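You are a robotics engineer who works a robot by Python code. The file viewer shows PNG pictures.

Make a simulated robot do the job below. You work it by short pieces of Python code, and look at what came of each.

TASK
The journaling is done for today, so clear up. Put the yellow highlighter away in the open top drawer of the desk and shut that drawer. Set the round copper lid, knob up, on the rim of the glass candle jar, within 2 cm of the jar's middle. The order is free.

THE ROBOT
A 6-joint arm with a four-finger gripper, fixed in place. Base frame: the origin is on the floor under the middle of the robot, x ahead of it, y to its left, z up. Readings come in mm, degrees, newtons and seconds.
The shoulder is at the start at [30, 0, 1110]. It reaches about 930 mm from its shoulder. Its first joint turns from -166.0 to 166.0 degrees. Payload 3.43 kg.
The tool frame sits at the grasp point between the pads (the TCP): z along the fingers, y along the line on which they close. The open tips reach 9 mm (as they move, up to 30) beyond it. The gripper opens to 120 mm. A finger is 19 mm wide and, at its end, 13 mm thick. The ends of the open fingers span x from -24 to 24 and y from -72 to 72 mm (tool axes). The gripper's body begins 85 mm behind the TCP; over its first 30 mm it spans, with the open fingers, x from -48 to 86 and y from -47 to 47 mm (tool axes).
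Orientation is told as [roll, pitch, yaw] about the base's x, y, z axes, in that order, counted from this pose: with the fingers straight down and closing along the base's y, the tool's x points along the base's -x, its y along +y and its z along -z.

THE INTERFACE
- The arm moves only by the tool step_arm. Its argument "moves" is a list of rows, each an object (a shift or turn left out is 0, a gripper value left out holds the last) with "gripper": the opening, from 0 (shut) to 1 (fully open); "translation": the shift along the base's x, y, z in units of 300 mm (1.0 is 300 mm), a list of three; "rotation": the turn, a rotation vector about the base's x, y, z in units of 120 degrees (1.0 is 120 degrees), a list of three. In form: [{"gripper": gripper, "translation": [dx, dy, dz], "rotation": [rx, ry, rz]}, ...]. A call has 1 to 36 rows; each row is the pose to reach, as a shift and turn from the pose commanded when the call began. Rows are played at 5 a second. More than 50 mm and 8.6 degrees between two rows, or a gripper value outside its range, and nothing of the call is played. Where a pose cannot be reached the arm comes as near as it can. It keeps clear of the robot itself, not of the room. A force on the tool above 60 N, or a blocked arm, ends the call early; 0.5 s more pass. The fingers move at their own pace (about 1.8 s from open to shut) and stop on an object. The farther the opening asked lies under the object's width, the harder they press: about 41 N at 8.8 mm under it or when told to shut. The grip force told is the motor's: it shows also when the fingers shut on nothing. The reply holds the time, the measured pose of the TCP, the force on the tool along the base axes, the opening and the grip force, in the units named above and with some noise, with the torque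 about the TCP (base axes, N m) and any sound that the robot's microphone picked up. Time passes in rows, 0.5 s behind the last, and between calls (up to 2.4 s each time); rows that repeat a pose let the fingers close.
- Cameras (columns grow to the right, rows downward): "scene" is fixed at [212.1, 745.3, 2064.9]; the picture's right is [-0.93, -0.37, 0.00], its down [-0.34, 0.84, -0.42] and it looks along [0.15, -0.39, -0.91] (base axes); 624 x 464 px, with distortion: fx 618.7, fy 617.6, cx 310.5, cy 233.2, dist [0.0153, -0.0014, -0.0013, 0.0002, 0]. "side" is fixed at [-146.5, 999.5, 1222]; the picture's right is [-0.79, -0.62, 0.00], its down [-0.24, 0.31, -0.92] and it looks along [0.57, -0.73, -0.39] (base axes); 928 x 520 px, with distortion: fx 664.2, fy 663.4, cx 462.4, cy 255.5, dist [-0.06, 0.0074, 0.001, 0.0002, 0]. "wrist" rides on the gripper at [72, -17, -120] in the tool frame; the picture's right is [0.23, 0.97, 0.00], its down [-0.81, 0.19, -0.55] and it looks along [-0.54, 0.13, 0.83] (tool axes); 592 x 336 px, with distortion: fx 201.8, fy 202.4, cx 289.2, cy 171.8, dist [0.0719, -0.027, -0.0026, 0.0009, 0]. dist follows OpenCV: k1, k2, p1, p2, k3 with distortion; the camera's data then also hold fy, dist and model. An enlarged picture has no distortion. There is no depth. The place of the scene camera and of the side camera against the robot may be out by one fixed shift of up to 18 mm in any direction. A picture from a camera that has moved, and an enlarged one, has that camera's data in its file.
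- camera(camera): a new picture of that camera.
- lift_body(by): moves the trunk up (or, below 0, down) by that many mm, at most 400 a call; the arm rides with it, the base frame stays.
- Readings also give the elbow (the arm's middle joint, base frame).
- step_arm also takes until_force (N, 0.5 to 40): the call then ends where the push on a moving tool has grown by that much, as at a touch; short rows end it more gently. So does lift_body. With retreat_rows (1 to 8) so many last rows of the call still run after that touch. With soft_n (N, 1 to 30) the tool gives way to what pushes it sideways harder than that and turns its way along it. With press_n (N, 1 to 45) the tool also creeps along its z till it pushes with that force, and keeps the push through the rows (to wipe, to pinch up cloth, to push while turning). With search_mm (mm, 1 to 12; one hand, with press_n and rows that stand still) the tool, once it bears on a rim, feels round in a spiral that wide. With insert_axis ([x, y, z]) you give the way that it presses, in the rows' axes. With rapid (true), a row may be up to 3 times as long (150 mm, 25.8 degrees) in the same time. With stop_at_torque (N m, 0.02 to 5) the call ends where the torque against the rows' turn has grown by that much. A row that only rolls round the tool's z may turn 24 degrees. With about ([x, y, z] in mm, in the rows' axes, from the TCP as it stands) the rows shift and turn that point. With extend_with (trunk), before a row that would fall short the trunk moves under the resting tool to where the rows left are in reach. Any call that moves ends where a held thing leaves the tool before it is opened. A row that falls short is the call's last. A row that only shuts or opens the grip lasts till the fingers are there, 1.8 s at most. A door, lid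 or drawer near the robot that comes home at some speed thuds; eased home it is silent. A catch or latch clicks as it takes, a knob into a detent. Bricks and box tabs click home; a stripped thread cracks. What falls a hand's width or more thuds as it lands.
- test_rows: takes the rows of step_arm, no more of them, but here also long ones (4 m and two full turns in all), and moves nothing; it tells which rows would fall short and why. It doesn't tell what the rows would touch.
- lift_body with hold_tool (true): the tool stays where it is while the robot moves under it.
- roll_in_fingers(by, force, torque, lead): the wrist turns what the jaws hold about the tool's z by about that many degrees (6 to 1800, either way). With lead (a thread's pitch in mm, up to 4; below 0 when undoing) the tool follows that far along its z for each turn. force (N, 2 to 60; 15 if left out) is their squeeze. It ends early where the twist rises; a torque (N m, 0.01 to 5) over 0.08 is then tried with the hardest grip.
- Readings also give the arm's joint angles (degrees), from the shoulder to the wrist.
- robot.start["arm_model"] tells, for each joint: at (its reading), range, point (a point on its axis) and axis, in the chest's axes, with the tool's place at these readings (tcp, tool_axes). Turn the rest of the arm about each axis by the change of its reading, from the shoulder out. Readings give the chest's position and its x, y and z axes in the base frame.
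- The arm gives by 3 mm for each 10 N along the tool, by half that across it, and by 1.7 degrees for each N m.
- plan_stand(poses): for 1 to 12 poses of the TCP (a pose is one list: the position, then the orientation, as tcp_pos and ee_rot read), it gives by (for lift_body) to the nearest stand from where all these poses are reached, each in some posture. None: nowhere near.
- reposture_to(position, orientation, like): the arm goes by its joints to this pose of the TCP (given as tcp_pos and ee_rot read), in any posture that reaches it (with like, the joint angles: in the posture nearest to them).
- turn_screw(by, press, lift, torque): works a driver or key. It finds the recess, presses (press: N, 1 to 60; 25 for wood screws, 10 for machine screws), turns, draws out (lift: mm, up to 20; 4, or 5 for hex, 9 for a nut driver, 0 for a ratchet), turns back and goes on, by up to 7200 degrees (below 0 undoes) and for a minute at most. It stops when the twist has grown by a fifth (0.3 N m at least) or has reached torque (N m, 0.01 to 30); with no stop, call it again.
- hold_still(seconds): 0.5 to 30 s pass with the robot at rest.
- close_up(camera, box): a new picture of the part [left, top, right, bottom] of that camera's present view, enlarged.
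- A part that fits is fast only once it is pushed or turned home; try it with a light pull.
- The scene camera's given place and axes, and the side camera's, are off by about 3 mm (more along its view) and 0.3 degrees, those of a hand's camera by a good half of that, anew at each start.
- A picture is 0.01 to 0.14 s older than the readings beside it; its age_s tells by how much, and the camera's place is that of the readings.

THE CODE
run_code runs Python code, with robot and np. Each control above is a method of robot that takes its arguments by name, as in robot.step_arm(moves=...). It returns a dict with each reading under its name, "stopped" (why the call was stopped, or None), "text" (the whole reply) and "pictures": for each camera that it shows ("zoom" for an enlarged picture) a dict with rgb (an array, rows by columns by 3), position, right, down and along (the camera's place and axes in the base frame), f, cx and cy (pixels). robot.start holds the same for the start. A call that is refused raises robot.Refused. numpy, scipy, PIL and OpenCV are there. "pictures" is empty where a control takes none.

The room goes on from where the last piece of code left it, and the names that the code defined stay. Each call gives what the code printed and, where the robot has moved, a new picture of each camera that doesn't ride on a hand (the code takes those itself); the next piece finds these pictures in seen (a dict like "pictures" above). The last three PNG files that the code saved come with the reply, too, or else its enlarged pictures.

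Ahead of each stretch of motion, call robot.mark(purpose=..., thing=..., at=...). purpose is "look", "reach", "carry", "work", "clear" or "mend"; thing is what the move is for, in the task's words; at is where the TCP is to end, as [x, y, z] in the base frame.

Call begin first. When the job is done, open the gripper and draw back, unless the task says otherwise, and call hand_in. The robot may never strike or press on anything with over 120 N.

Request:
begin()

```text
The code runs in /workdir/runs/start0.
time_s: 0.0
tcp_pos: [319.3, 367.6, 1024.1]
ee_rot: [0.0, 0.0, 0.0]
contact_force: [0.8, -0.2, -0.2]
torque: [0.0, 0.0, 0.02]
grip_width: 119.5
grip_force: 0.1
joint angles: [-52.0, 23.3, 0.0, 99.9, 0.0, 56.8, 52.0]
elbow: [135.9, 136.8, 1419.8]
trunk travel left (down, up): [-21.0, 419.0]
chest position: [-0.6, -0.4, 1110.9]
chest axes: [[1.0, -0.0004, 0.0], [0.0004, 1.0, 0.0], [0.0, 0.0, 1.0]]
at 0 s; pictures: scene, side
```

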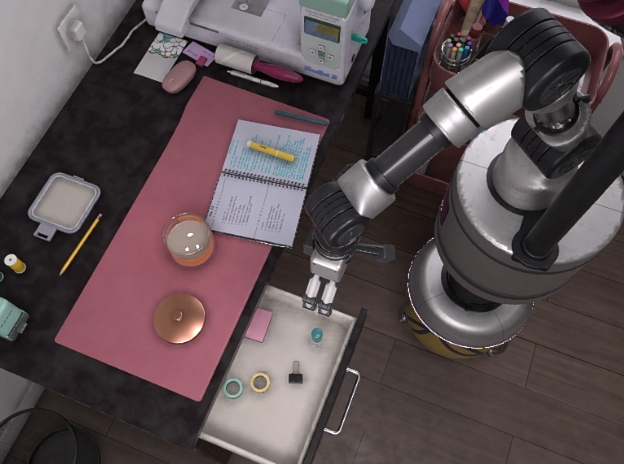

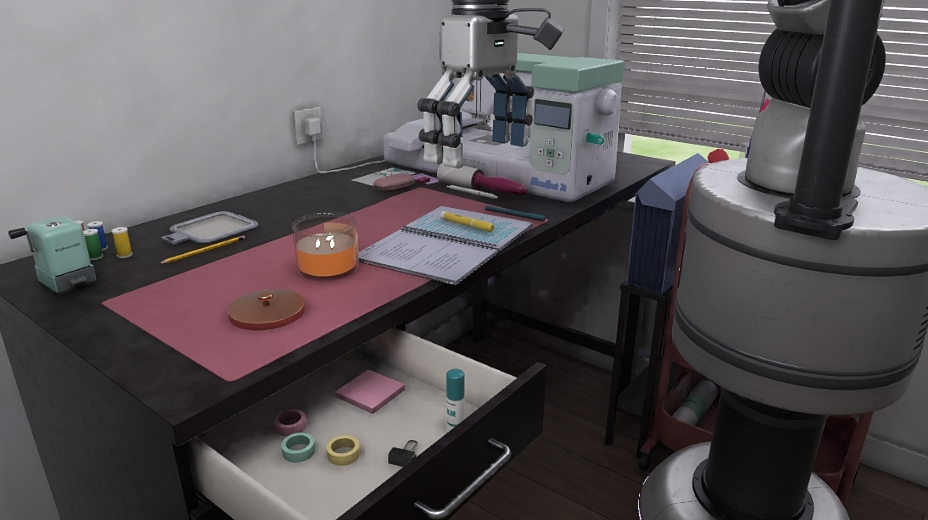

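```python
import json
from PIL import Image
print({k:v for k,v in robot.start.items() if k not in('pictures',)})
for k,p in robot.start['pictures'].items():
    print(k,{a:b for a,b in p.items() if a!='rgb'})
def save(p,name):
    Image.fromarray(np.asarray(p['rgb']).astype(np.uint8)).save(name)
r=robot.camera(camera='wrist')
print(r['text'])
pw0=r['pictures']['wrist']
Image.fromarray(pw0['rgb']).resize((1184,672)).save('w0.png')
print({a:b for a,b in pw0.items() if a!='rgb'})
z1=robot.close_up(camera='side',box=[170,310,560,520])['pictures']['zoom']; save(z1,'z1.png')
z2=robot.close_up(camera='scene',box=[180,270,400,464])['pictures']['zoom']; save(z2,'z2.png')
print({a:b for a,b in z1.items() if a!='rgb'},z1['rgb'].shape,z2['rgb'].shape)
```

```text
{'stopped': None, 'text': 'time_s: 0.0\ntcp_pos: [319.3, 367.6, 1024.1]\nee_rot: [0.0, 0.0, 0.0]\ncontact_force: [0.8, -0.2, -0.2]\ntorque: [0.0, 0.0, 0.02]\ngrip_width: 119.5\ngrip_force: 0.1\njoint angles: [-52.0, 23.3, 0.0, 99.9, 0.0, 56.8, 52.0]\nelbow: [135.9, 136.8, 1419.8]\ntrunk travel left (down, up): [-21.0, 419.0]\nchest position: [-0.6, -0.4, 1110.9]\nchest axes: [[1.0, -0.0004, 0.0], [0.0004, 1.0, 0.0], [0.0, 0.0, 1.0]]', 'time_s': 0.0, 'tcp_pos': [319.3, 367.6, 1024.1], 'ee_rot': [0.0, 0.0, 0.0], 'contact_force': [0.8, -0.2, -0.2], 'torque': [0.0, 0.0, 0.02], 'grip_width': 119.5, 'grip_force': 0.1, 'joint angles': [-52.0, 23.3, 0.0, 99.9, 0.0, 56.8, 52.0], 'elbow': [135.9, 136.8, 1419.8], 'trunk travel left (down, up)': [-21.0, 419.0], 'chest position': [-0.6, -0.4, 1110.9], 'chest axes': [[1.0, -0.0004, 0.0], [0.0004, 1.0, 0.0], [0.0, 0.0, 1.0]], 'arm_model': {'at': [-51.95, 23.32, 0.0, 99.9, 0.0, 56.78, 51.97], 'range': [[-164.0, 164.0], [-84.0, 118.0], [0.0, 0.0], [2.0, 147.0], [-164.0, 164.0], [-115.0, 115.0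], [-172.0, 172.0]], 'point': [[30.0, 0.0, -163.7], [30.0, 0.0, 0.0], [55.9, 33.1, 97.4], [137.2, 137.0, 310.1], [203.6, 221.8, 283.8], [318.0, 368.0, 162.2], [318.0, 368.0, 92.2]], 'axis': [[0.0, 0.0, -1.0], [-0.7875, 0.6163, 0.0], [0.0, 0.0, 0.0], [-0.7875, 0.6163, 0.0], [0.5156, 0.6588, -0.5479], [-0.7875, 0.6163, 0.0], [0.0, -0.0001, -1.0]], 'slides': [False, False, False, False, False, False, False], 'tcp': [318.0, 368.0, -85.8], 'tool_axes': [[-1.0, 0.0004, 0.0], [0.0004, 1.0, -0.0001], [0.0, -0.0001, -1.0]]}}
scene {'position': array([ 212.1,  745.3, 2064.9]), 'right': array([-0.9291, -0.3697,  0.    ]), 'down': array([-0.3357,  0.8437, -0.4188]), 'along': array([ 0.1548, -0.3891, -0.9081]), 'f': 618.7, 'cx': 310.5, 'cy': 233.2, 'fy': 617.6, 'dist': array([ 0.0153, -0.0014, -0.0013,  0.0002,  0.    ]), 'model': 'radial', 'age_s': 0.107}
wrist {'position': array([ 244.9,  350.1, 1145.6]), 'right': array([-0.2293,  0.9734, -0.0013]), 'down': array([0.8109, 0.1917, 0.5529]), 'along': array([ 0.5385,  0.1258, -0.8332]), 'f': 201.8, 'cx': 289.2, 'cy': 171.8, 'fy': 202.4, 'dist': array([ 0.0719, -0.027 , -0.0026,  0.0009,  0.    ]), 'model': 'radial', 'age_s': 0.041}
side {'position': array([-146.5,  999.5, 1222. ]), 'right': array([-0.7874, -0.6164,  0.    ]), 'down': array([-0.2397,  0.3062, -0.9213]), 'along': array([ 0.5679, -0.7255, -0.3889]), 'f': 664.2, 'cx': 462.4, 'cy': 255.5, 'fy': 663.4, 'dist': array([-0.06  ,  0.0074,  0.001 ,  0.0002,  0.    ]), 'model': 'radial', 'age_s': 0.05}
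taken
{'position': array([ 244.9,  350.1, 1145.6]), 'right': array([-0.2293,  0.9734, -0.0013]), 'down': array([0.8109, 0.1917, 0.5529]), 'along': array([ 0.5385,  0.1258, -0.8332]), 'f': 201.8, 'cx': 289.2, 'cy': 171.8, 'fy': 202.4, 'dist': array([ 0.0719, -0.027 , -0.0026,  0.0009,  0.    ]), 'model': 'radial', 'age_s': 0.041}
{'position': array([-146.5,  999.5, 1222. ]), 'right': array([-0.7874, -0.6164,  0.    ]), 'down': array([-0.2397,  0.3062, -0.9213]), 'along': array([ 0.5679, -0.7255, -0.3889]), 'f': 1552.0, 'cx': 697.5, 'cy': -120.3, 'age_s': 0.05} (518, 928, 3) (458, 624, 3)
at 0 s; pictures: w0.png, z1.png, z2.png
```

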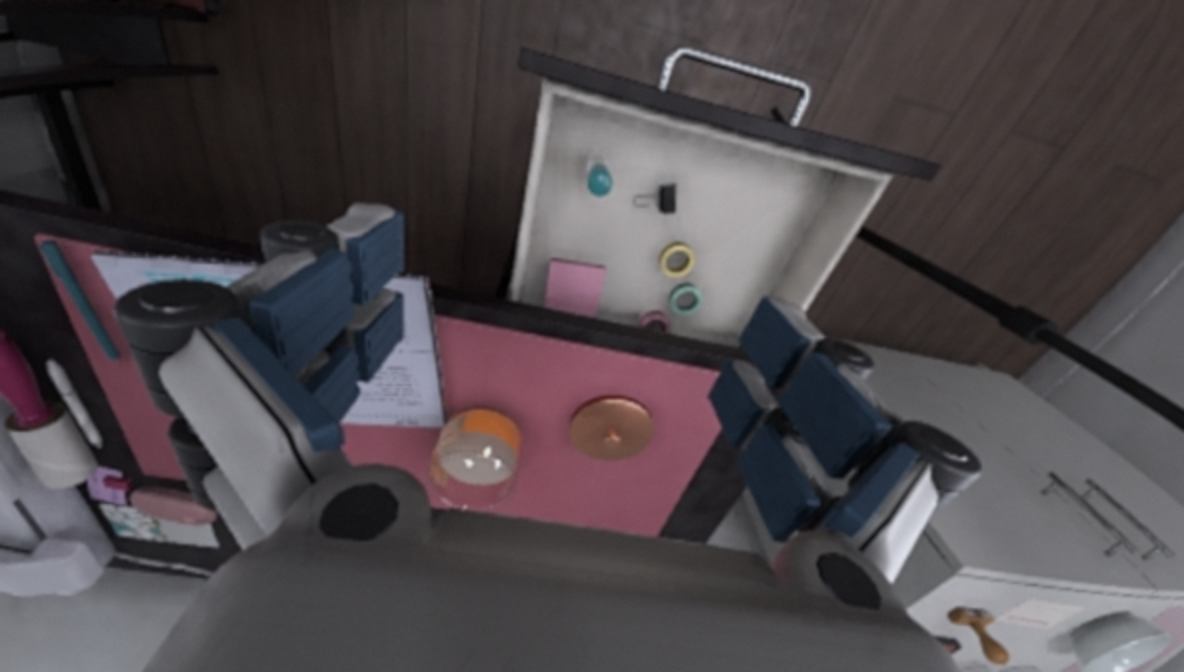

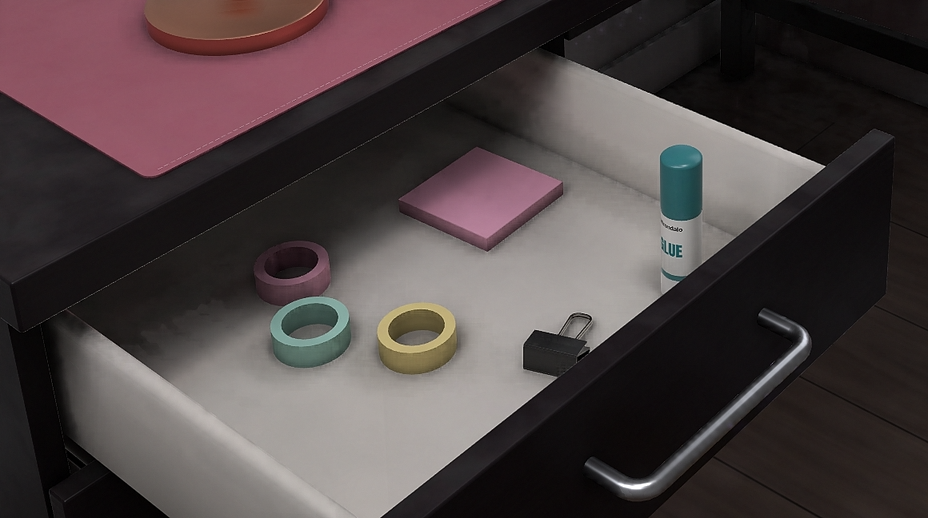

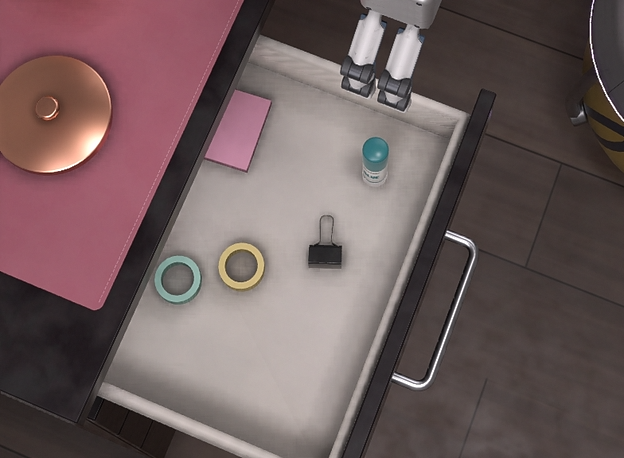

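```python
import cv2
def ray(p,u,v):
    if 'dist' in p and p.get('dist') is not None:
        K=np.array([[p['f'],0,p['cx']],[0,p.get('fy',p['f']),p['cy']],[0,0,1]])
        x,y=cv2.undistortPoints(np.array([[[u,v]]],float),K,np.array(p['dist'],float))[0,0]
    else:
        x=(u-p['cx'])/p['f']; y=(v-p['cy'])/p.get('fy',p['f'])
    d=np.array(p['right'])*x+np.array(p['down'])*y+np.array(p['along'])
    return np.array(p['position'],float), d/np.linalg.norm(d)
def onz(p,u,v,z):
    o,d=ray(p,u,v); return o+d*(z-o[2])/d[2]
def tri(*obs):
    A=np.zeros((3,3));b=np.zeros(3);rs=[]
    for p,u,v in obs:
        o,d=ray(p,u,v);M=np.eye(3)-np.outer(d,d);A+=M;b+=M@o;rs.append((o,M))
    X=np.linalg.solve(A,b)
    return X.round(1),[round(float(np.linalg.norm(M@(X-o))),1) for o,M in rs]
def proj(p,X):
    X=np.atleast_2d(np.array(X,float))-np.array(p['position'])
    c=np.stack([X@np.array(p['right']),X@np.array(p['down']),X@np.array(p['along'])],1)
    K=np.array([[p['f'],0,p['cx']],[0,p.get('fy',p['f']),p['cy']],[0,0,1]])
    uv,_=cv2.projectPoints(c,np.zeros(3),np.zeros(3),K,np.array(p.get('dist',np.zeros(5)),float))
    return uv[:,0,:]
def zoom(cam,box,name=None):
    z=robot.close_up(camera=cam,box=box)['pictures']['zoom']
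    if name: save(z,name)
    return z
zl_s=zoom('side',[190,265,345,352],'a.png')
zl_c=zoom('scene',[128,280,232,357],'b.png')
zj_s=zoom('side',[248,200,403,287],'c.png')
```

```text
at 0 s; pictures: a.png, b.png, c.png
```

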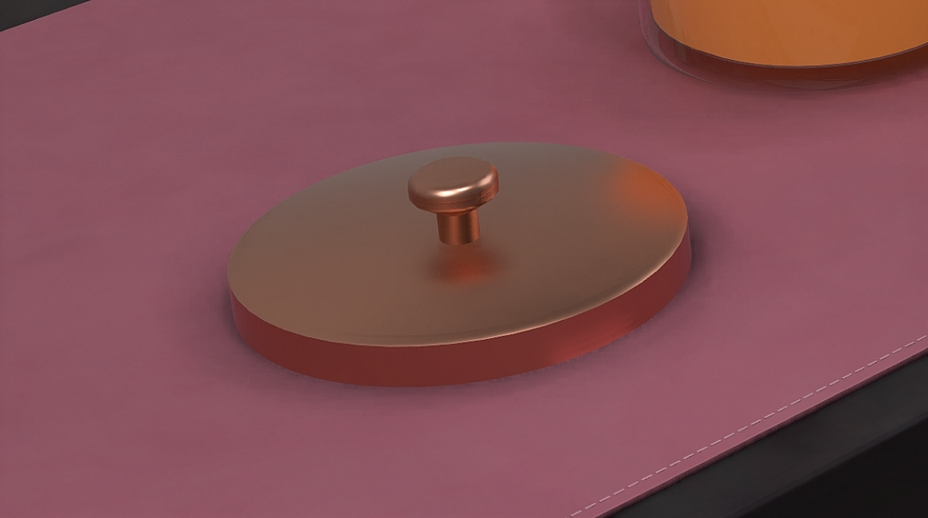

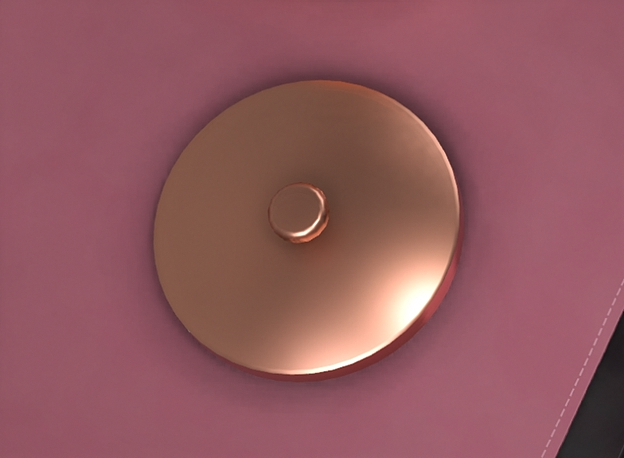

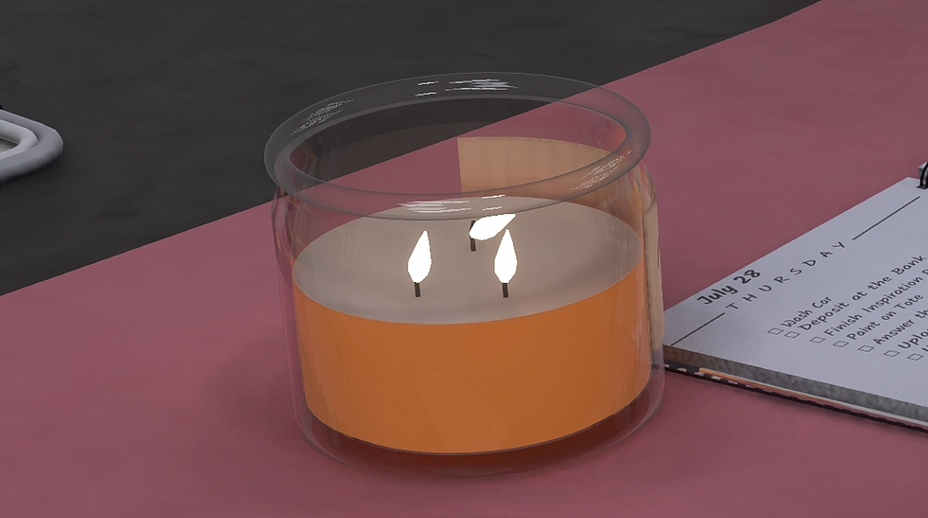

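```python
zj_c=zoom('scene',[138,200,242,277],'a.png')
zh_c=zoom('scene',[218,113,322,190],'b.png')
zh_s=zoom('side',[390,180,545,267],'c.png')
```

```text
at 0 s; pictures: a.png, b.png, c.png
```

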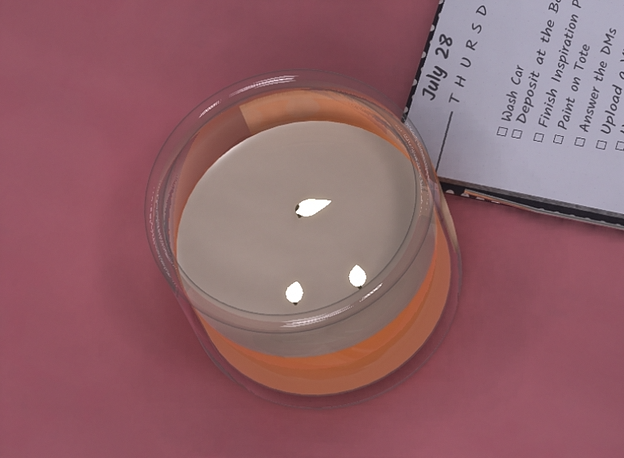

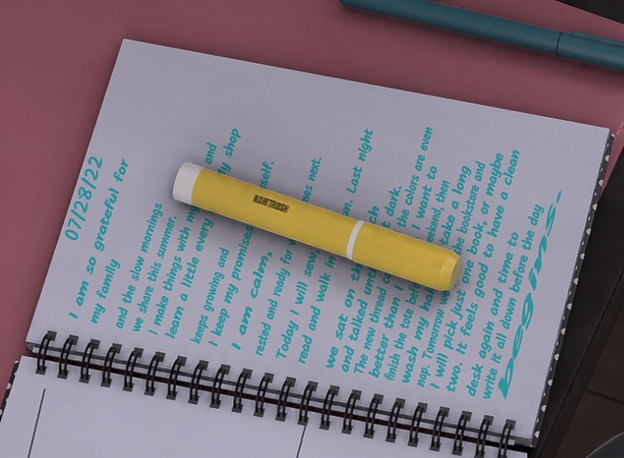

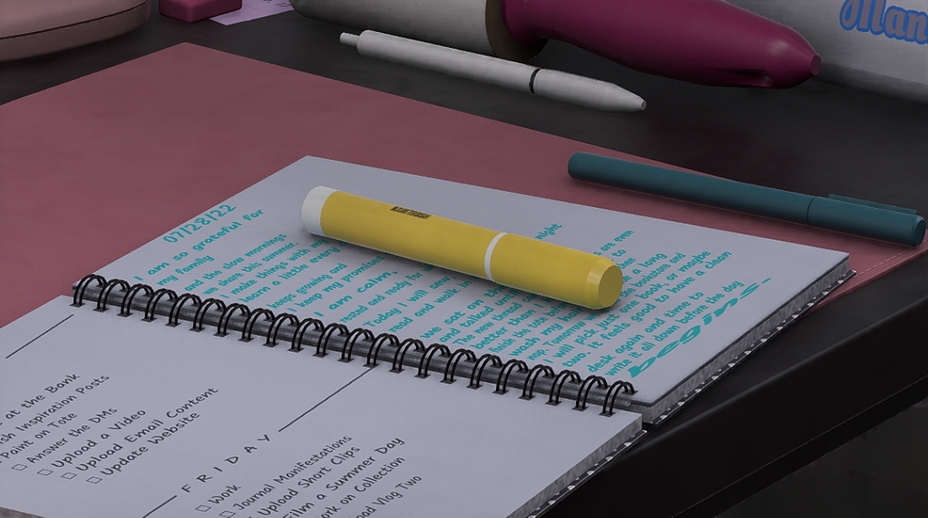

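```python
print('knob top',tri((zl_s,453,174),(zl_c,295,209)))
print('knob top 3',tri((zl_s,453,174),(zl_c,295,209),(pw0,614/2,438/2)))
print('lid top centre',tri((zl_s,458,243),(zl_c,306,227)))
print('jar rim centre',tri((zj_s,457,146),(zj_c,291,202)))
print('wick1',tri((zj_s,418,296),(zj_c,295,304)))
print('wick2',tri((zj_s,505,296),(zj_c,360,288)))
print('page corners',tri((zh_s,307,155),(zh_c,124,39)),tri((zh_s,849,254),(zh_c,609,128)))
print('hl white end',tri((zh_s,313,208),(zh_c,183,181)))
print('hl cap end',tri((zh_s,611,286),(zh_c,456,273)))
print('hl band',tri((zh_s,499,257),(zh_c,355,240)))
print('glue top',tri((z1,681,151),(z2,376,148)))
print('postit corner',tri((z1,488,239),(z2,247,169)),tri((z1,563,183),(z2,271,101)))
print('yellow tape top',tri((z1,416,324),(z2,241,265)))
print('green tape top',tri((z1,311,318),(z2,177,278)))
print('front top corners',tri((z1,877,129),(z2,482,89)),tri((z1,893,137),(z2,495,94)))
print('handle',tri((z1,764,316),(z2,447,236)),tri((z1,591,466),(z2,394,378)))
print('mat corner',tri((z1,150,177),(z2,100,309)))
print('desk corner',tri((z1,12,283),(z2,78,422)))
```

```text
knob top (array([624.5, 485.5, 788.4]), [2.2, 2.2])
knob top 3 (array([622.7, 484.5, 782.1]), [7.3, 3.1, 9.3])
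lid top centre (array([623.9, 486.6, 769.6]), [2.6, 2.6])
jar rim centre (array([671.9, 324.3, 841.4]), [2.3, 2.3])
wick1 (array([665.1, 348.6, 805.4]), [2.0, 2.0])
wick2 (array([645.5, 333.9, 805.7]), [2.1, 2.1])
page corners (array([719.7, -35.5, 768. ]), [1.4, 1.4]) (array([512.7, -71.1, 766.5]), [1.0, 1.0])
hl white end (array([665. ,  25.6, 776.8]), [2.3, 2.3])
hl cap end (array([543.1,  23.6, 775.9]), [1.3, 1.3])
hl band (array([587.6,  24.6, 776.1]), [1.4, 1.4])
glue top (array([338.5, 392.4, 721.6]), [2.0, 2.0])
postit corner (array([459.1, 436.8, 631.1]), [2.5, 2.5]) (array([464.2, 362.4, 631.3]), [1.8, 1.8])
yellow tape top (array([425.3, 527.6, 639.2]), [2.6, 2.6])
green tape top (array([477.4, 561.6, 639.2]), [2.3, 2.3])
front top corners (array([264.1, 298.7, 718.8]), [0.2, 0.2]) (array([251.5, 299.2, 718.5]), [1.1, 1.1])
handle (array([248.4, 434. , 672.7]), [1.3, 1.3]) (array([248.9, 574.3, 671.9]), [2.0, 2.0])
mat corner (array([507.3, 627.8, 758.3]), [3.8, 3.8])
desk corner (array([483.7, 719.4, 756.5]), [3.8, 3.8])
at 0 s; pictures: none, as the robot has not moved
```

```python
zg_s=zoom('side',[380,70,570,177],'a.png')
zg_c=zoom('scene',[270,245,374,322],'b.png')
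zw1=zoom('wrist',[205,160,355,260],'c.png')
print(zw1['rgb'].shape)
T=np.array([319.3,367.6,1024.1])
for dx in(-24,24):
  for dy in(-72,-60,60,72):
    print(dx,dy,proj(zg_s,T+[dx,dy,-9]).round(),proj(zg_c,T+[dx,dy,-9]).round())
```

```text
(335, 592, 3)
-24 -72 [[728. 401.]] [[530.  34.]]
-24 -60 [[703. 410.]] [[517.  67.]]
-24 60 [[423. 510.]] [[379. 414.]]
-24 72 [[391. 521.]] [[364. 451.]]
24 -72 [[579. 374.]] [[385. -18.]]
24 -60 [[554. 383.]] [[372.  14.]]
24 60 [[267. 476.]] [[229. 357.]]
24 72 [[235. 487.]] [[214. 393.]]
at 0 s; pictures: a.png, b.png, c.png
```

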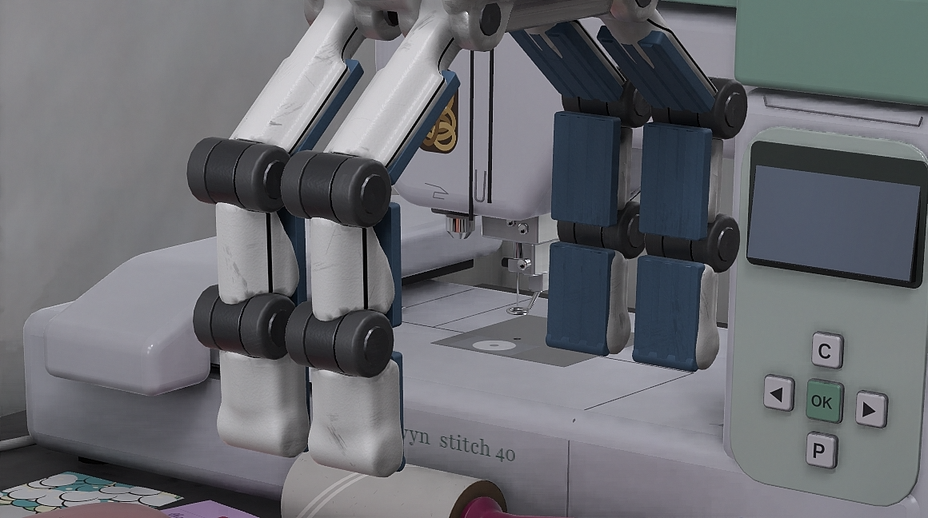

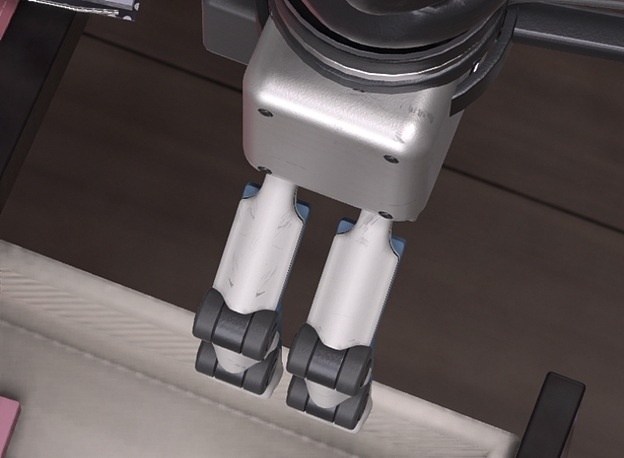

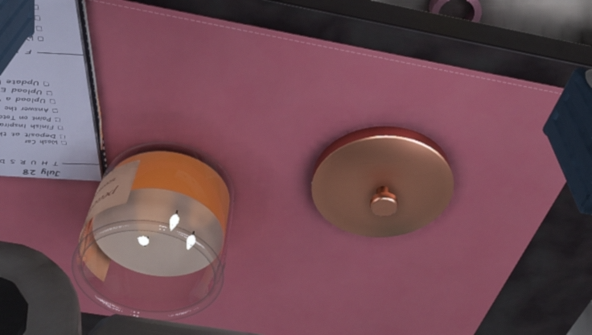

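```python
from scipy.optimize import least_squares
zw2=zoom('wrist',[250,15,420,175],'c.png')
obs=[(zg_s,(696,371),(-24,-60)),(zg_s,(545,346),(24,-60)),(zg_s,(405,470),(-24,60)),(zg_s,(217,447),(24,72)),(zg_s,(378,480),(-24,72)),(zg_c,(356,433),(-24,72))]
def res(s):
    return np.concatenate([proj(p,T+[d[0],d[1],-9]+s)[0]-uv for p,uv,d in obs])
o=least_squares(res,np.zeros(3));print(o.x,o.fun.round(1))
S=o.x
for n,X,uv in [('knob',[624.5,485.5,788.4],(384,206)),('wick1',[665.1,348.6,805.4],(194,232)),('wick2',[645.5,333.9,805.7],(177,210)),('jar',[671.9,324.3,841.4],(148,268))]:
    print(n,proj(zw1,X).round(1),proj(zw1,np.array(X)-S).round(1),uv)
for n,X in [('glue',[338.5,392.4,721.6]),('ytape',[425.3,527.6,639.2]),('gtape',[477.4,561.6,639.2]),('post',[459.1,436.8,631.1]),('post',[464.2,362.4,631.3]),('corner',[251.5,299.2,718.5])]:
    print(n,proj(zw2,X).round(1),proj(zw2,np.array(X)-S).round(1))
print(zw1['f'],zw2['f'])
```

```text
[ 4.20766257 -0.39211098  9.20022553] [-4.6  1.7 -2.4  0.8  4.8 -1.6  4.7 -0.8 -0.  -0.8 -3.5  2.4]
knob [[385.8 218.9]] [[386.9 206.1]] (384, 206)
wick1 [[195.9 243.8]] [[199.  230.5]] (194, 232)
wick2 [[179.1 223.5]] [[182.5 210.1]] (177, 210)
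jar [[152.  285.8]] [[155.8 271.2]] (148, 268)
glue [[221.6 166. ]] [[222.8 159.2]]
ytape [[307.  246.6]] [[307.  240.6]]
gtape [[317.1 288.5]] [[317.  282.4]]
post [[228.3 252.9]] [[229.1 247.1]]
post [[169.8 244. ]] [[171.1 238.1]]
corner [[137.1  28.3]] [[139.7  22.6]]
682.6 438.9
at 0 s; pictures: c.png
```

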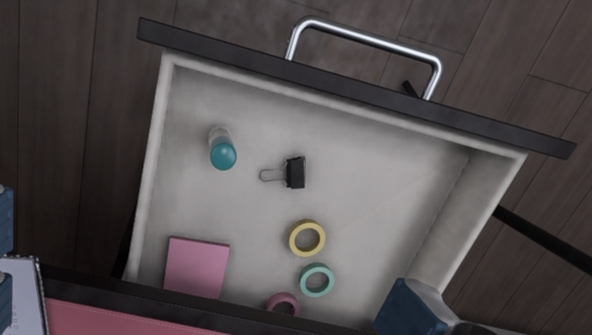

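```python
S=np.array([4.2,1.2,9.2])
def circ(p,pts,z):
    P=np.array([onz(p,u,v,z) for u,v in pts])[:,:2]
    o=least_squares(lambda q:np.linalg.norm(P-q[:2],axis=1)-q[2],[*P.mean(0),30]);return o.x.round(1),np.abs(o.fun).max().round(1)
print('lid scene',circ(zl_c,[(153,240),(320,80),(459,212),(295,374),(190,333),(200,130),(420,120),(415,317)],768.5))
print('lid side',circ(zl_s,[(227,272),(688,212),(400,346),(520,142),(300,192),(600,297),(280,329)],768.5))
print('lid wrist',circ(zw1,[(311,188),(454,184),(380,237),(385,135),(330,222),(435,220)],759.3))
print('rim scene',circ(zj_c,[(144,210),(300,70),(439,190),(285,334),(180,295),(185,118),(400,105)],841))
print('rim side',circ(zj_s,[(264,160),(651,130),(480,72),(430,220),(330,96),(570,198)],841))
print('rim wrist',circ(zw1,[(72,270),(224,270),(145,318),(150,221)],832))
print('knob', np.linalg.norm(onz(zl_s,408,190,785)-onz(zl_s,499,181,785)))
print('hl dia',np.linalg.norm(onz(zh_c,362,221,776)-onz(zh_c,349,260,776)))
sc=robot.start['pictures']['scene'];sd=robot.start['pictures']['side']
print('machine corner',tri((sc,342,84),(sd,567,202))[0]-S)
def onplane(p,u,v,ax,val):
    o,d=ray(p,u,v);return o+d*(val-o[ax])/d[ax]
print('desk underside',onplane(z1,22,332,0,483.7)-S,onplane(z1,12,283,0,483.7)-S)
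print('glue top', onplane(z1,681,146,0,338.5)-S)
print('tape bottom',onplane(z1,418,374,0,425.3-24*.77)-S,onplane(z1,418,346,0,425.3-24*.77)-S)
print('handle bar',onz(z2,470,262,672)-S,onz(z2,433,368,672)-S,onz(z1,795,360,672)-S,onz(z1,665,478,672)-S)
print('front outer top',onz(z2,495,94,718.6)-S,onz(z2,369,456,718.6)-S,onz(zw2,139,17,709.4),onz(zw2,577,143,709.4))
print('lower drawer front corner',onplane(z1,50,490,1,712)-S,onplane(z1,66,500,1,712)-S)
print('side wall top',onz(z2,104,385,705)-S,onz(z2,270,456,705)-S,onz(zw2,520,158,697),onz(zw2,440,285,697))
print('clip',onz(z2,325,257,635)-S)
print('link',onplane(zg_s,490,19,0,319.3-27+4.2)-S-T,onplane(zg_s,376,196,0,319.3-27+4.2)-S-T)
print(robot.plan_stand(poses=[[620,484,795,0,0,0],[668,323,900,0,0,0],[600,24,790,0,0,0],[360,612,647,0,0,0],[165,503,680,0,0,0],[430,503,680,0,0,0]])['text'])
```

```text
lid scene (array([623.4, 483.3,  55.5]), np.float64(0.5))
lid side (array([629.4, 485.8,  55.8]), np.float64(2.0))
lid wrist (array([622.9, 484.6,  56.8]), np.float64(0.5))
rim scene (array([670.9, 321.4,  53.5]), np.float64(0.4))
rim side (array([676.3, 323. ,  57.7]), np.float64(4.4))
rim wrist (array([670.8, 319.8,  54.2]), np.float64(0.1))
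knob 22.043881097915392
hl dia 19.342564914471314
machine corner [ 515.9 -234.6  757.9]
desk underside [479.5        722.47628767 720.04078541] [479.5        722.35595765 748.8199038 ]
glue top [334.3        394.33423343 717.07025968]
tape bottom [402.62       546.66162517 616.70160784] [402.62       544.93104949 635.16647421]
handle bar [214.52200907 446.74908114 662.8       ] [213.219556   550.12267501 662.8       ] [211.81265029 452.01515831 662.8       ] [212.9666187  558.81711078 662.8       ]
front outer top [246.46692806 297.3231179  709.4       ] [238.84284607 645.88445778 709.4       ] [243.77031678 298.48493968 709.4       ] [245.22487427 710.63652632 709.4       ]
lower drawer front corner [512.13245367 710.8        592.07760184] [496.00412742 710.8        594.95337074]
side wall top [480.70556143 676.92170839 695.8       ] [319.65215022 676.92291812 695.8       ] [269.86080658 676.30343789 697.        ] [414.12495226 673.54970343 697.        ]
clip [347.33330824 486.43791158 625.8       ]
link [-27.          32.67082623  91.05678355] [-27.          74.53566501  57.13352939]
by: None
at 0 s; pictures: scene, side
```

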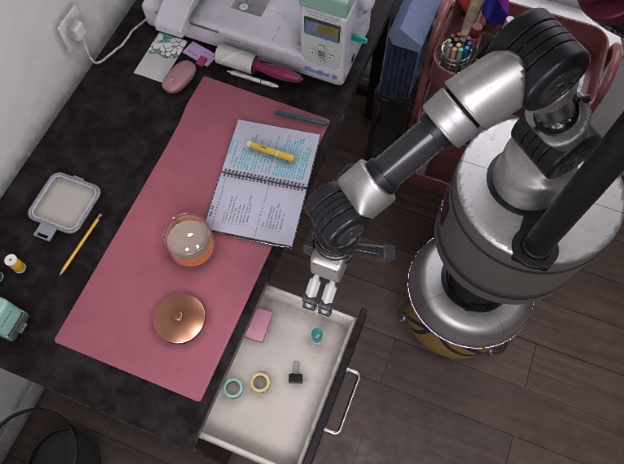

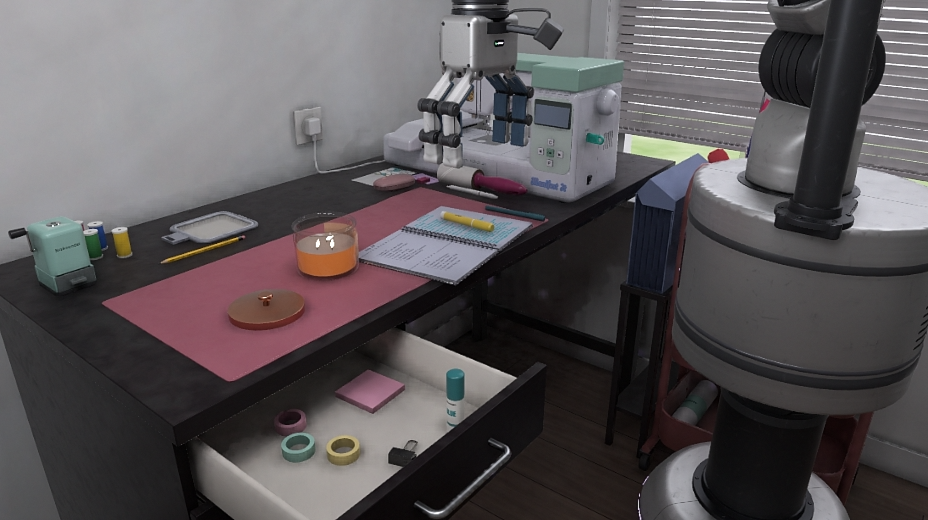

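```python
from scipy.spatial.transform import Rotation as Rot, Slerp
from scipy.interpolate import BSpline
R0=np.diag([-1.,1,-1])
def RE(e): return Rot.from_euler('xyz',e,degrees=True)
def tool(e): return RE(e).as_matrix()@R0
cmd={'p':np.array([319.3,367.6,1024.1]),'e':[0,0,0],'g':1.0}
def plan(ctrl,e=None,g=None,vmax=42,wmax=7.5,rot_span=(0,1),g_span=(0,1),nmin=2,start=None):
    st=start or cmd
    P=np.array([st['p']]+[np.array(c,float) for c in ctrl]);k=min(len(P)-1,2)
    t=np.r_[[0]*k,np.linspace(0,1,len(P)-k+1),[1]*k]
    D=BSpline(t,P,k)(np.linspace(0,1,600));s=np.r_[0,np.cumsum(np.linalg.norm(np.diff(D,axis=0),axis=1))];L=s[-1];s=s/max(L,1e-9)
    e=st['e'] if e is None else e; g=st['g'] if g is None else g
    rv=(RE(e)*RE(st['e']).inv()).as_rotvec(degrees=True)
    for n in range(nmin,37):
        u=np.arange(0,n+1)/n;u=u*u*(3-2*u)
        X=np.stack([np.interp(u,s,D[:,i]) for i in range(3)],1)
        ur=np.clip((u-rot_span[0])/(rot_span[1]-rot_span[0]),0,1);ug=np.clip((u-g_span[0])/(g_span[1]-g_span[0]),0,1)
        if np.linalg.norm(np.diff(X,axis=0),axis=1).max()<=vmax and np.diff(ur).max()*np.linalg.norm(rv)<=wmax:break
    rows=[{'gripper':float(st['g']+(g-st['g'])*ug[i]),'translation':((X[i]-st['p'])/300).tolist(),'rotation':(rv*ur[i]/120).tolist()} for i in range(1,n+1)]
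    return rows,{'p':P[-1].copy(),'e':list(e),'g':g},X
def brief(r):
    print({k:r.get(k) for k in('stopped','time_s','tcp_pos','ee_rot','contact_force','torque','grip_width','grip_force','joint angles')})
def go(ctrl,e=None,g=None,opts={},**kw):
    global cmd
    rows,end,X=plan(ctrl,e,g,**kw)
    r=robot.step_arm(moves=rows,**opts)
    cmd=end
    if r['stopped']: cmd['p']=np.array(r['tcp_pos'],float)
    print(len(rows),'rows');print(r['text'])
    return r
knob=np.array([620.5,484.0,776.0])
for th in(24,26,28,30):
    eL=[0,-th,39.4]
    pg=knob-tool(eL)@np.array([14.5,0,22])
    rows,end,X=plan([pg+[-60,-50,190],pg+[0,0,45],pg],eL,0.4)
    print(th,pg.round(1),len(rows),robot.test_rows(moves=rows)['text'])
for ps in([600,24,790,0,0,0],[360,612,647,0,0,0],[340,590,647,0,0,0],[165,503,680,0,0,0],[430,503,680,0,0,0],[430,460,680,0,0,0]):
    rows,end,X=plan([ps[:3]],ps[3:],0.4)
    print(ps,robot.test_rows(moves=rows)['text'])
```

```text
24 [623.8 486.7 802. ] 16 every row is in reach
26 [623.1 486.2 802.1] 16 every row is in reach
28 [622.4 485.6 802.2] 16 every row is in reach
30 [621.7 485.  802.3] 16 every row is in reach
[600, 24, 790, 0, 0, 0] every row is in reach
[360, 612, 647, 0, 0, 0] would fall short: row 14, 15, 16, 17 (row 14: the arm is stretched; short by 22.0 mm and 0.0 degrees; no clear posture reaches the last pose from here; it does with the tool turned by [21.0, -21.0, 0.0] degrees about the base axes; with extend_with the robot looks for a place from which the rows are in reach)
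[340, 590, 647, 0, 0, 0] would fall short: row 14, 15, 16 (row 14: the arm is stretched; short by 3.0 mm and 0.0 degrees; no clear posture reaches the last pose from here; it does with the tool turned by [30.0, 0.0, 0.0] degrees about the base axes; with extend_with the robot looks for a place from which the rows are in reach)
[165, 503, 680, 0, 0, 0] every row is in reach
[430, 503, 680, 0, 0, 0] every row is in reach
[430, 460, 680, 0, 0, 0] every row is in reach
at 0 s; pictures: scene, side
```

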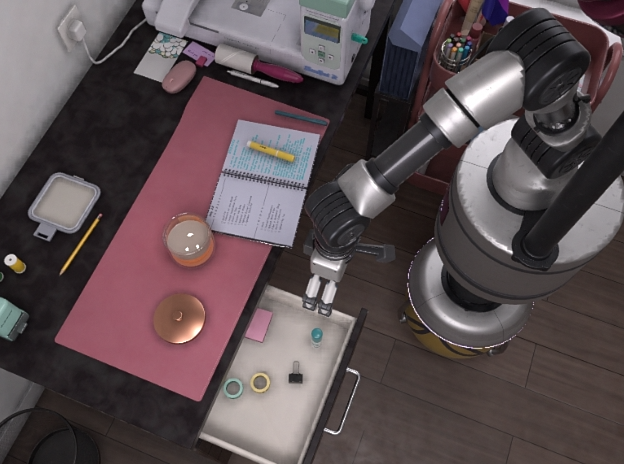

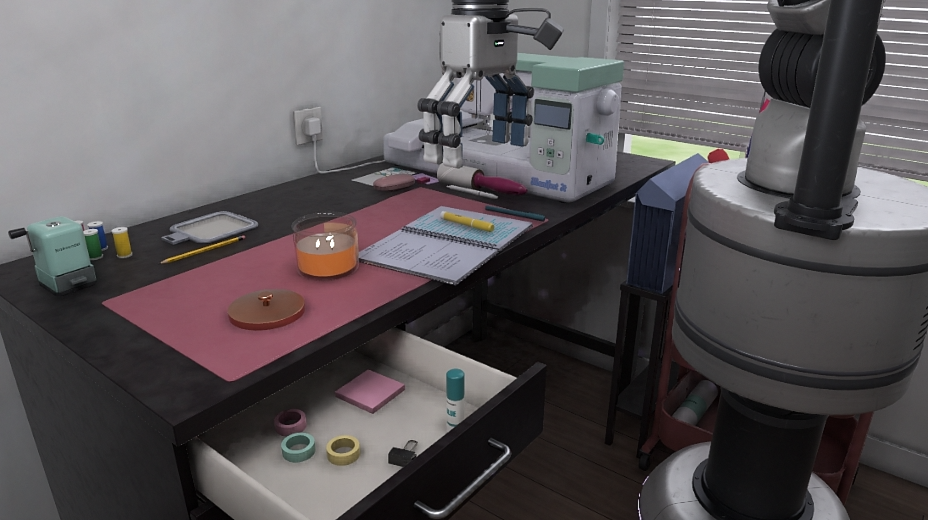

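```python
eL=[0,-25,39.4]
pg=knob-tool(eL)@np.array([14.5,0,22])
robot.mark(purpose='reach',thing='round copper lid',at=pg.round(1).tolist())
r=go([pg+[-25,-20,150],pg+[0,0,35]],eL,0.42)
za=zoom('side',[190,235,345,335],'a.png')
pw=robot.camera(camera='wrist')['pictures']['wrist']
c=proj(pw,knob)[0];print(c)
zb=zoom('wrist',[int(c[0]-110),int(c[1]-75),int(c[0]+110),int(c[1]+75)],'b.png')
print(proj(zb,[620.5,484,779.2]),proj(zb,[620.5,484,759.3]),zb['f'],zb['position'])
Tm=np.array(r['tcp_pos']);Rm=tool(r['ee_rot'])
for x in(24,5,-5,-24):
    for y in(-25,25):
        X=Tm+Rm@[x,y,29.5];print(x,y,X.round(1),proj(za,X+S).round(),proj(zb,X).round())
```

```text
14 rows
time_s: 3.4
tcp_pos: [623.3, 486.8, 837.5]
ee_rot: [-0.3, -25.0, 39.7]
contact_force: [-0.1, 0.5, 0.8]
torque: [-0.03, 0.0, -0.02]
grip_width: 51.5
grip_force: 0.1
joint angles: [-39.4, 74.7, 0.0, 40.5, -0.2, 39.8, -0.1]
elbow: [299.5, 222.2, 1168.0]
joints allow a turn about the tool's z of: [170.0, -170.0]
trunk travel left (down, up): [-21.0, 419.0]
chest position: [-0.6, -0.4, 1110.9]
chest axes: [[1.0, 0.0, 0.0], [0.0, 1.0, 0.0], [0.0, 0.0, 1.0]]
[295.33969252 101.77512079]
[[296.75914033 170.91322926]] [[301.13164274 136.54213501]] 466.3 [542.5 399.5 916.9]
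24 -25 [632.2 461.5 800.7] [[494. 201.]] [[221. 184.]]
24 25 [600.3 500.  800.5] [[451. 276.]] [[367. 218.]]
5 -25 [645.4 472.5 808.8] [[431. 177.]] [[212. 238.]]
5 25 [613.6 511.  808.5] [[385. 251.]] [[350. 268.]]
-5 -25 [652.4 478.3 813. ] [[398. 164.]] [[208. 263.]]
-5 25 [620.6 516.8 812.8] [[350. 237.]] [[342. 291.]]
-24 -25 [665.7 489.3 821. ] [[335. 139.]] [[201. 307.]]
-24 25 [633.8 527.8 820.8] [[284. 212.]] [[327. 332.]]
at 3 s; pictures: scene, side, a.png, b.png
```

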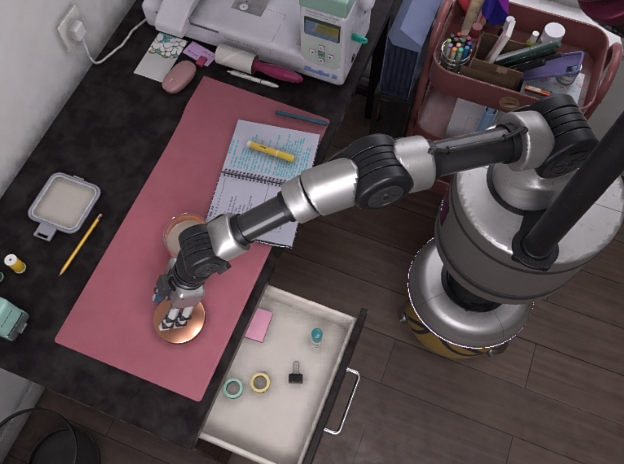

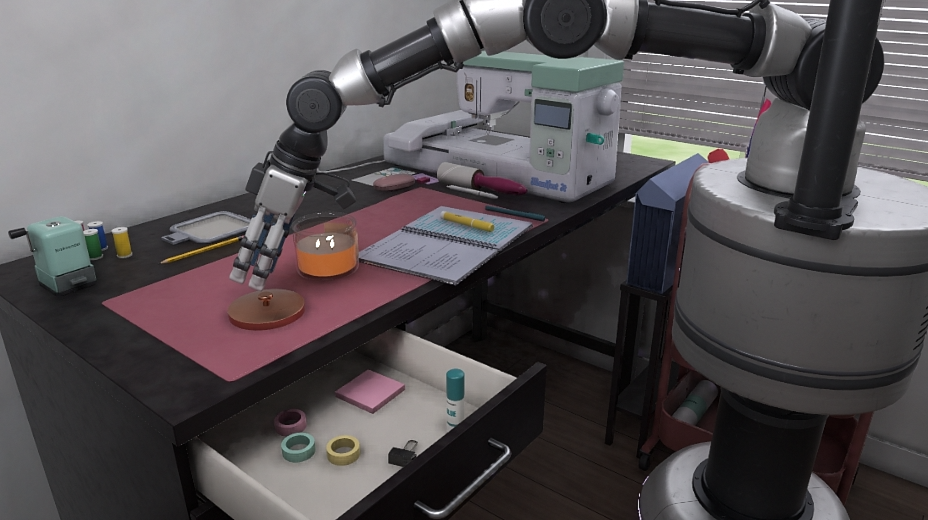

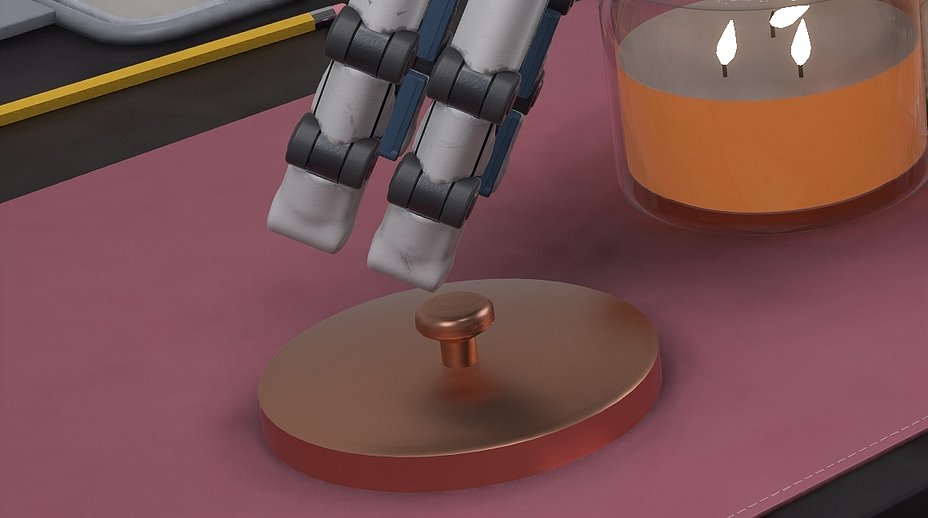

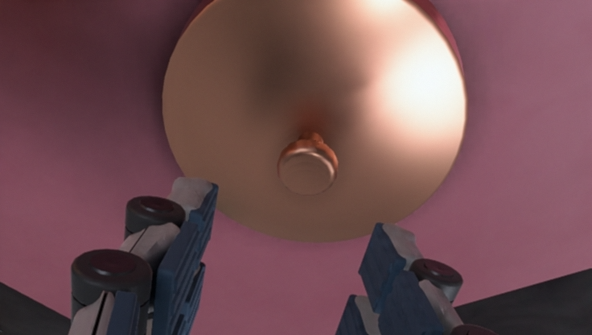

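```python
print(onz(zb,307,173,779.2),circ(zb,[(163,100),(466,110),(315,242),(190,22),(425,200),(225,214)],759.3))
knob=np.array([618.8,486.3,776.0])
pg=knob-tool(eL)@np.array([14.5,0,22])+[0,0,-1]
robot.mark(purpose='reach',thing='round copper lid',at=pg.round(1).tolist())
rows,end,X=plan([pg],eL,0.33,vmax=14)
rows+= [dict(rows[-1],gripper=0.115)]
r=robot.step_arm(moves=rows);cmd=end;cmd['g']=0.115;print(r['text'])
za=zoom('side',[190,245,345,345],'a.png')
zb=zoom('wrist',[170,50,410,210],'b.png')
```

```text
[617.93106819 486.84503937 779.2       ] (array([619. , 487.5,  57.3]), np.float64(0.4))
time_s: 5.2
tcp_pos: [621.1, 488.4, 801.5]
ee_rot: [-0.3, -25.0, 39.7]
contact_force: [-0.4, 0.4, -0.1]
torque: [-0.03, -0.01, 0.0]
grip_width: 20.9
grip_force: 25.2
joint angles: [-39.7, 79.1, 0.0, 37.7, -0.4, 38.2, 0.3]
elbow: [303.0, 225.3, 1140.0]
joints allow a turn about the tool's z of: [170.0, -170.0]
trunk travel left (down, up): [-21.0, 419.0]
chest position: [-0.6, -0.4, 1110.9]
chest axes: [[1.0, 0.0, 0.0], [0.0, 1.0, 0.0], [0.0, 0.0, 1.0]]
at 5 s; pictures: scene, side, a.png, b.png
```

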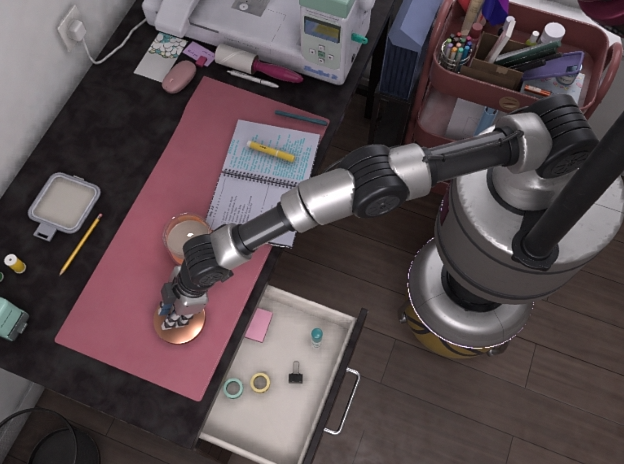

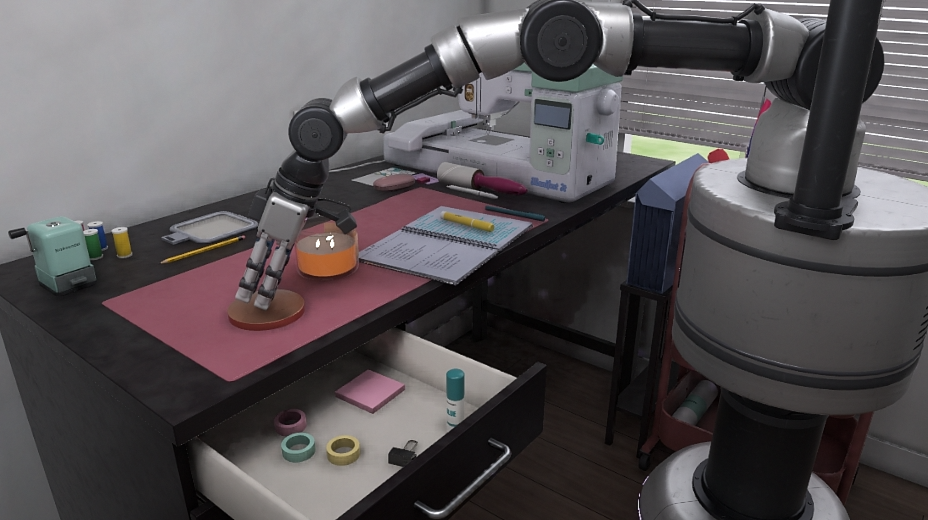

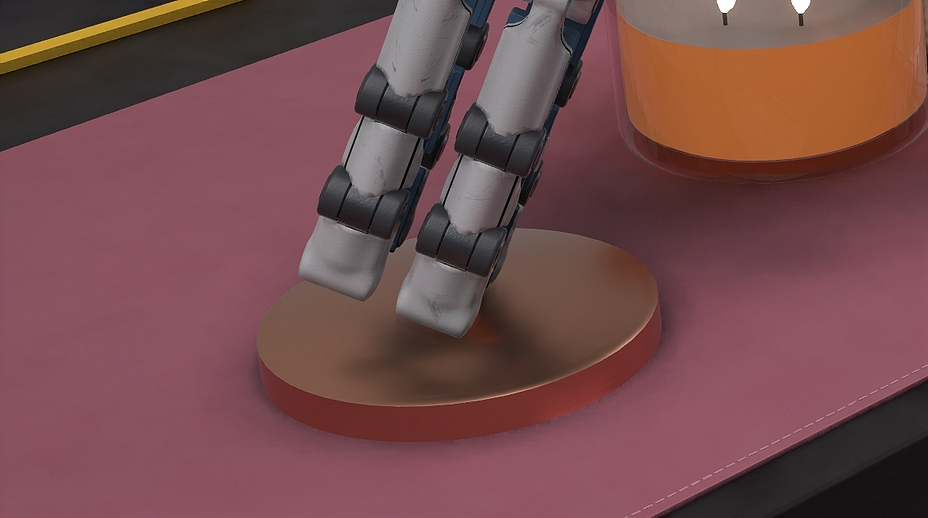

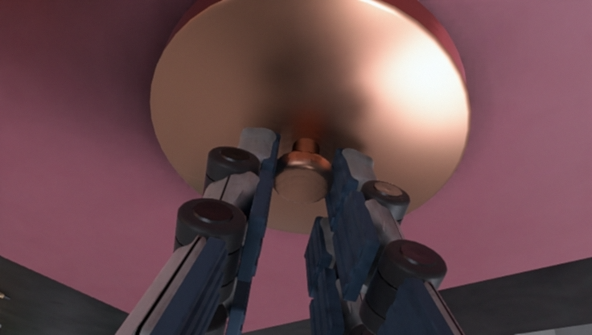

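```python
off=np.array([47.5,-162.0,83.0])
pj=pg+off
robot.mark(purpose='carry',thing='round copper lid',at=pj.round(1).tolist())
ctrl=[pg+[0,0,120],pj+[0,0,40],pj+[0,0,16]]
rows,end,X=plan(ctrl,vmax=30)
for x in X: print((x-pg).round(0), 'gap',round(np.linalg.norm((x-pj)[:2])-112), 'over rim',round(x[2]-pj[2]))
print(robot.test_rows(moves=rows)['text'])
assert all(np.linalg.norm((x-pj)[:2])-112>15 or x[2]-pj[2]>12 for x in X)
r=go(ctrl,vmax=30)
za=zoom('side',[248,185,403,285],'a.png')
zb2=zoom('wrist',[170,0,410,160],'b.png')
zc=zoom('scene',[138,195,242,277],'c.png')
```

```text
[0. 0. 0.] gap 57 over rim -83
[ 0. -0.  4.] gap 57 over rim -79
[ 0. -0. 17.] gap 56 over rim -66
[ 1. -2. 35.] gap 55 over rim -48
[ 2. -6. 58.] gap 50 over rim -25
[  5. -16.  84.] gap 40 over rim 1
[ 10. -34. 106.] gap 21 over rim 23
[ 18. -60. 119.] gap -6 over rim 36
[ 26. -88. 122.] gap -35 over rim 39
[  33. -114.  121.] gap -62 over rim 38
[  40. -136.  118.] gap -85 over rim 35
[  45. -153.  112.] gap -103 over rim 29
[  47. -161.  103.] gap -111 over rim 20
[  48. -162.   99.] gap -112 over rim 16
every row is in reach
13 rows
time_s: 8.2
tcp_pos: [667.7, 327.7, 900.5]
ee_rot: [-0.3, -25.0, 39.7]
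contact_force: [0.1, -0.5, -0.3]
torque: [0.0, 0.02, -0.02]
grip_width: 20.9
grip_force: 24.8
joint angles: [-25.1, 57.7, 0.0, 64.5, 10.6, 33.9, -22.1]
elbow: [321.9, 136.3, 1268.9]
joints allow a turn about the tool's z of: [190.0, -150.0]
trunk travel left (down, up): [-21.0, 419.0]
chest position: [-0.5, -0.3, 1110.9]
chest axes: [[1.0, 0.0, -0.0001], [0.0, 1.0, -0.0001], [0.0001, 0.0001, 1.0]]
at 8 s; pictures: scene, side, a.png, b.png, c.png
```

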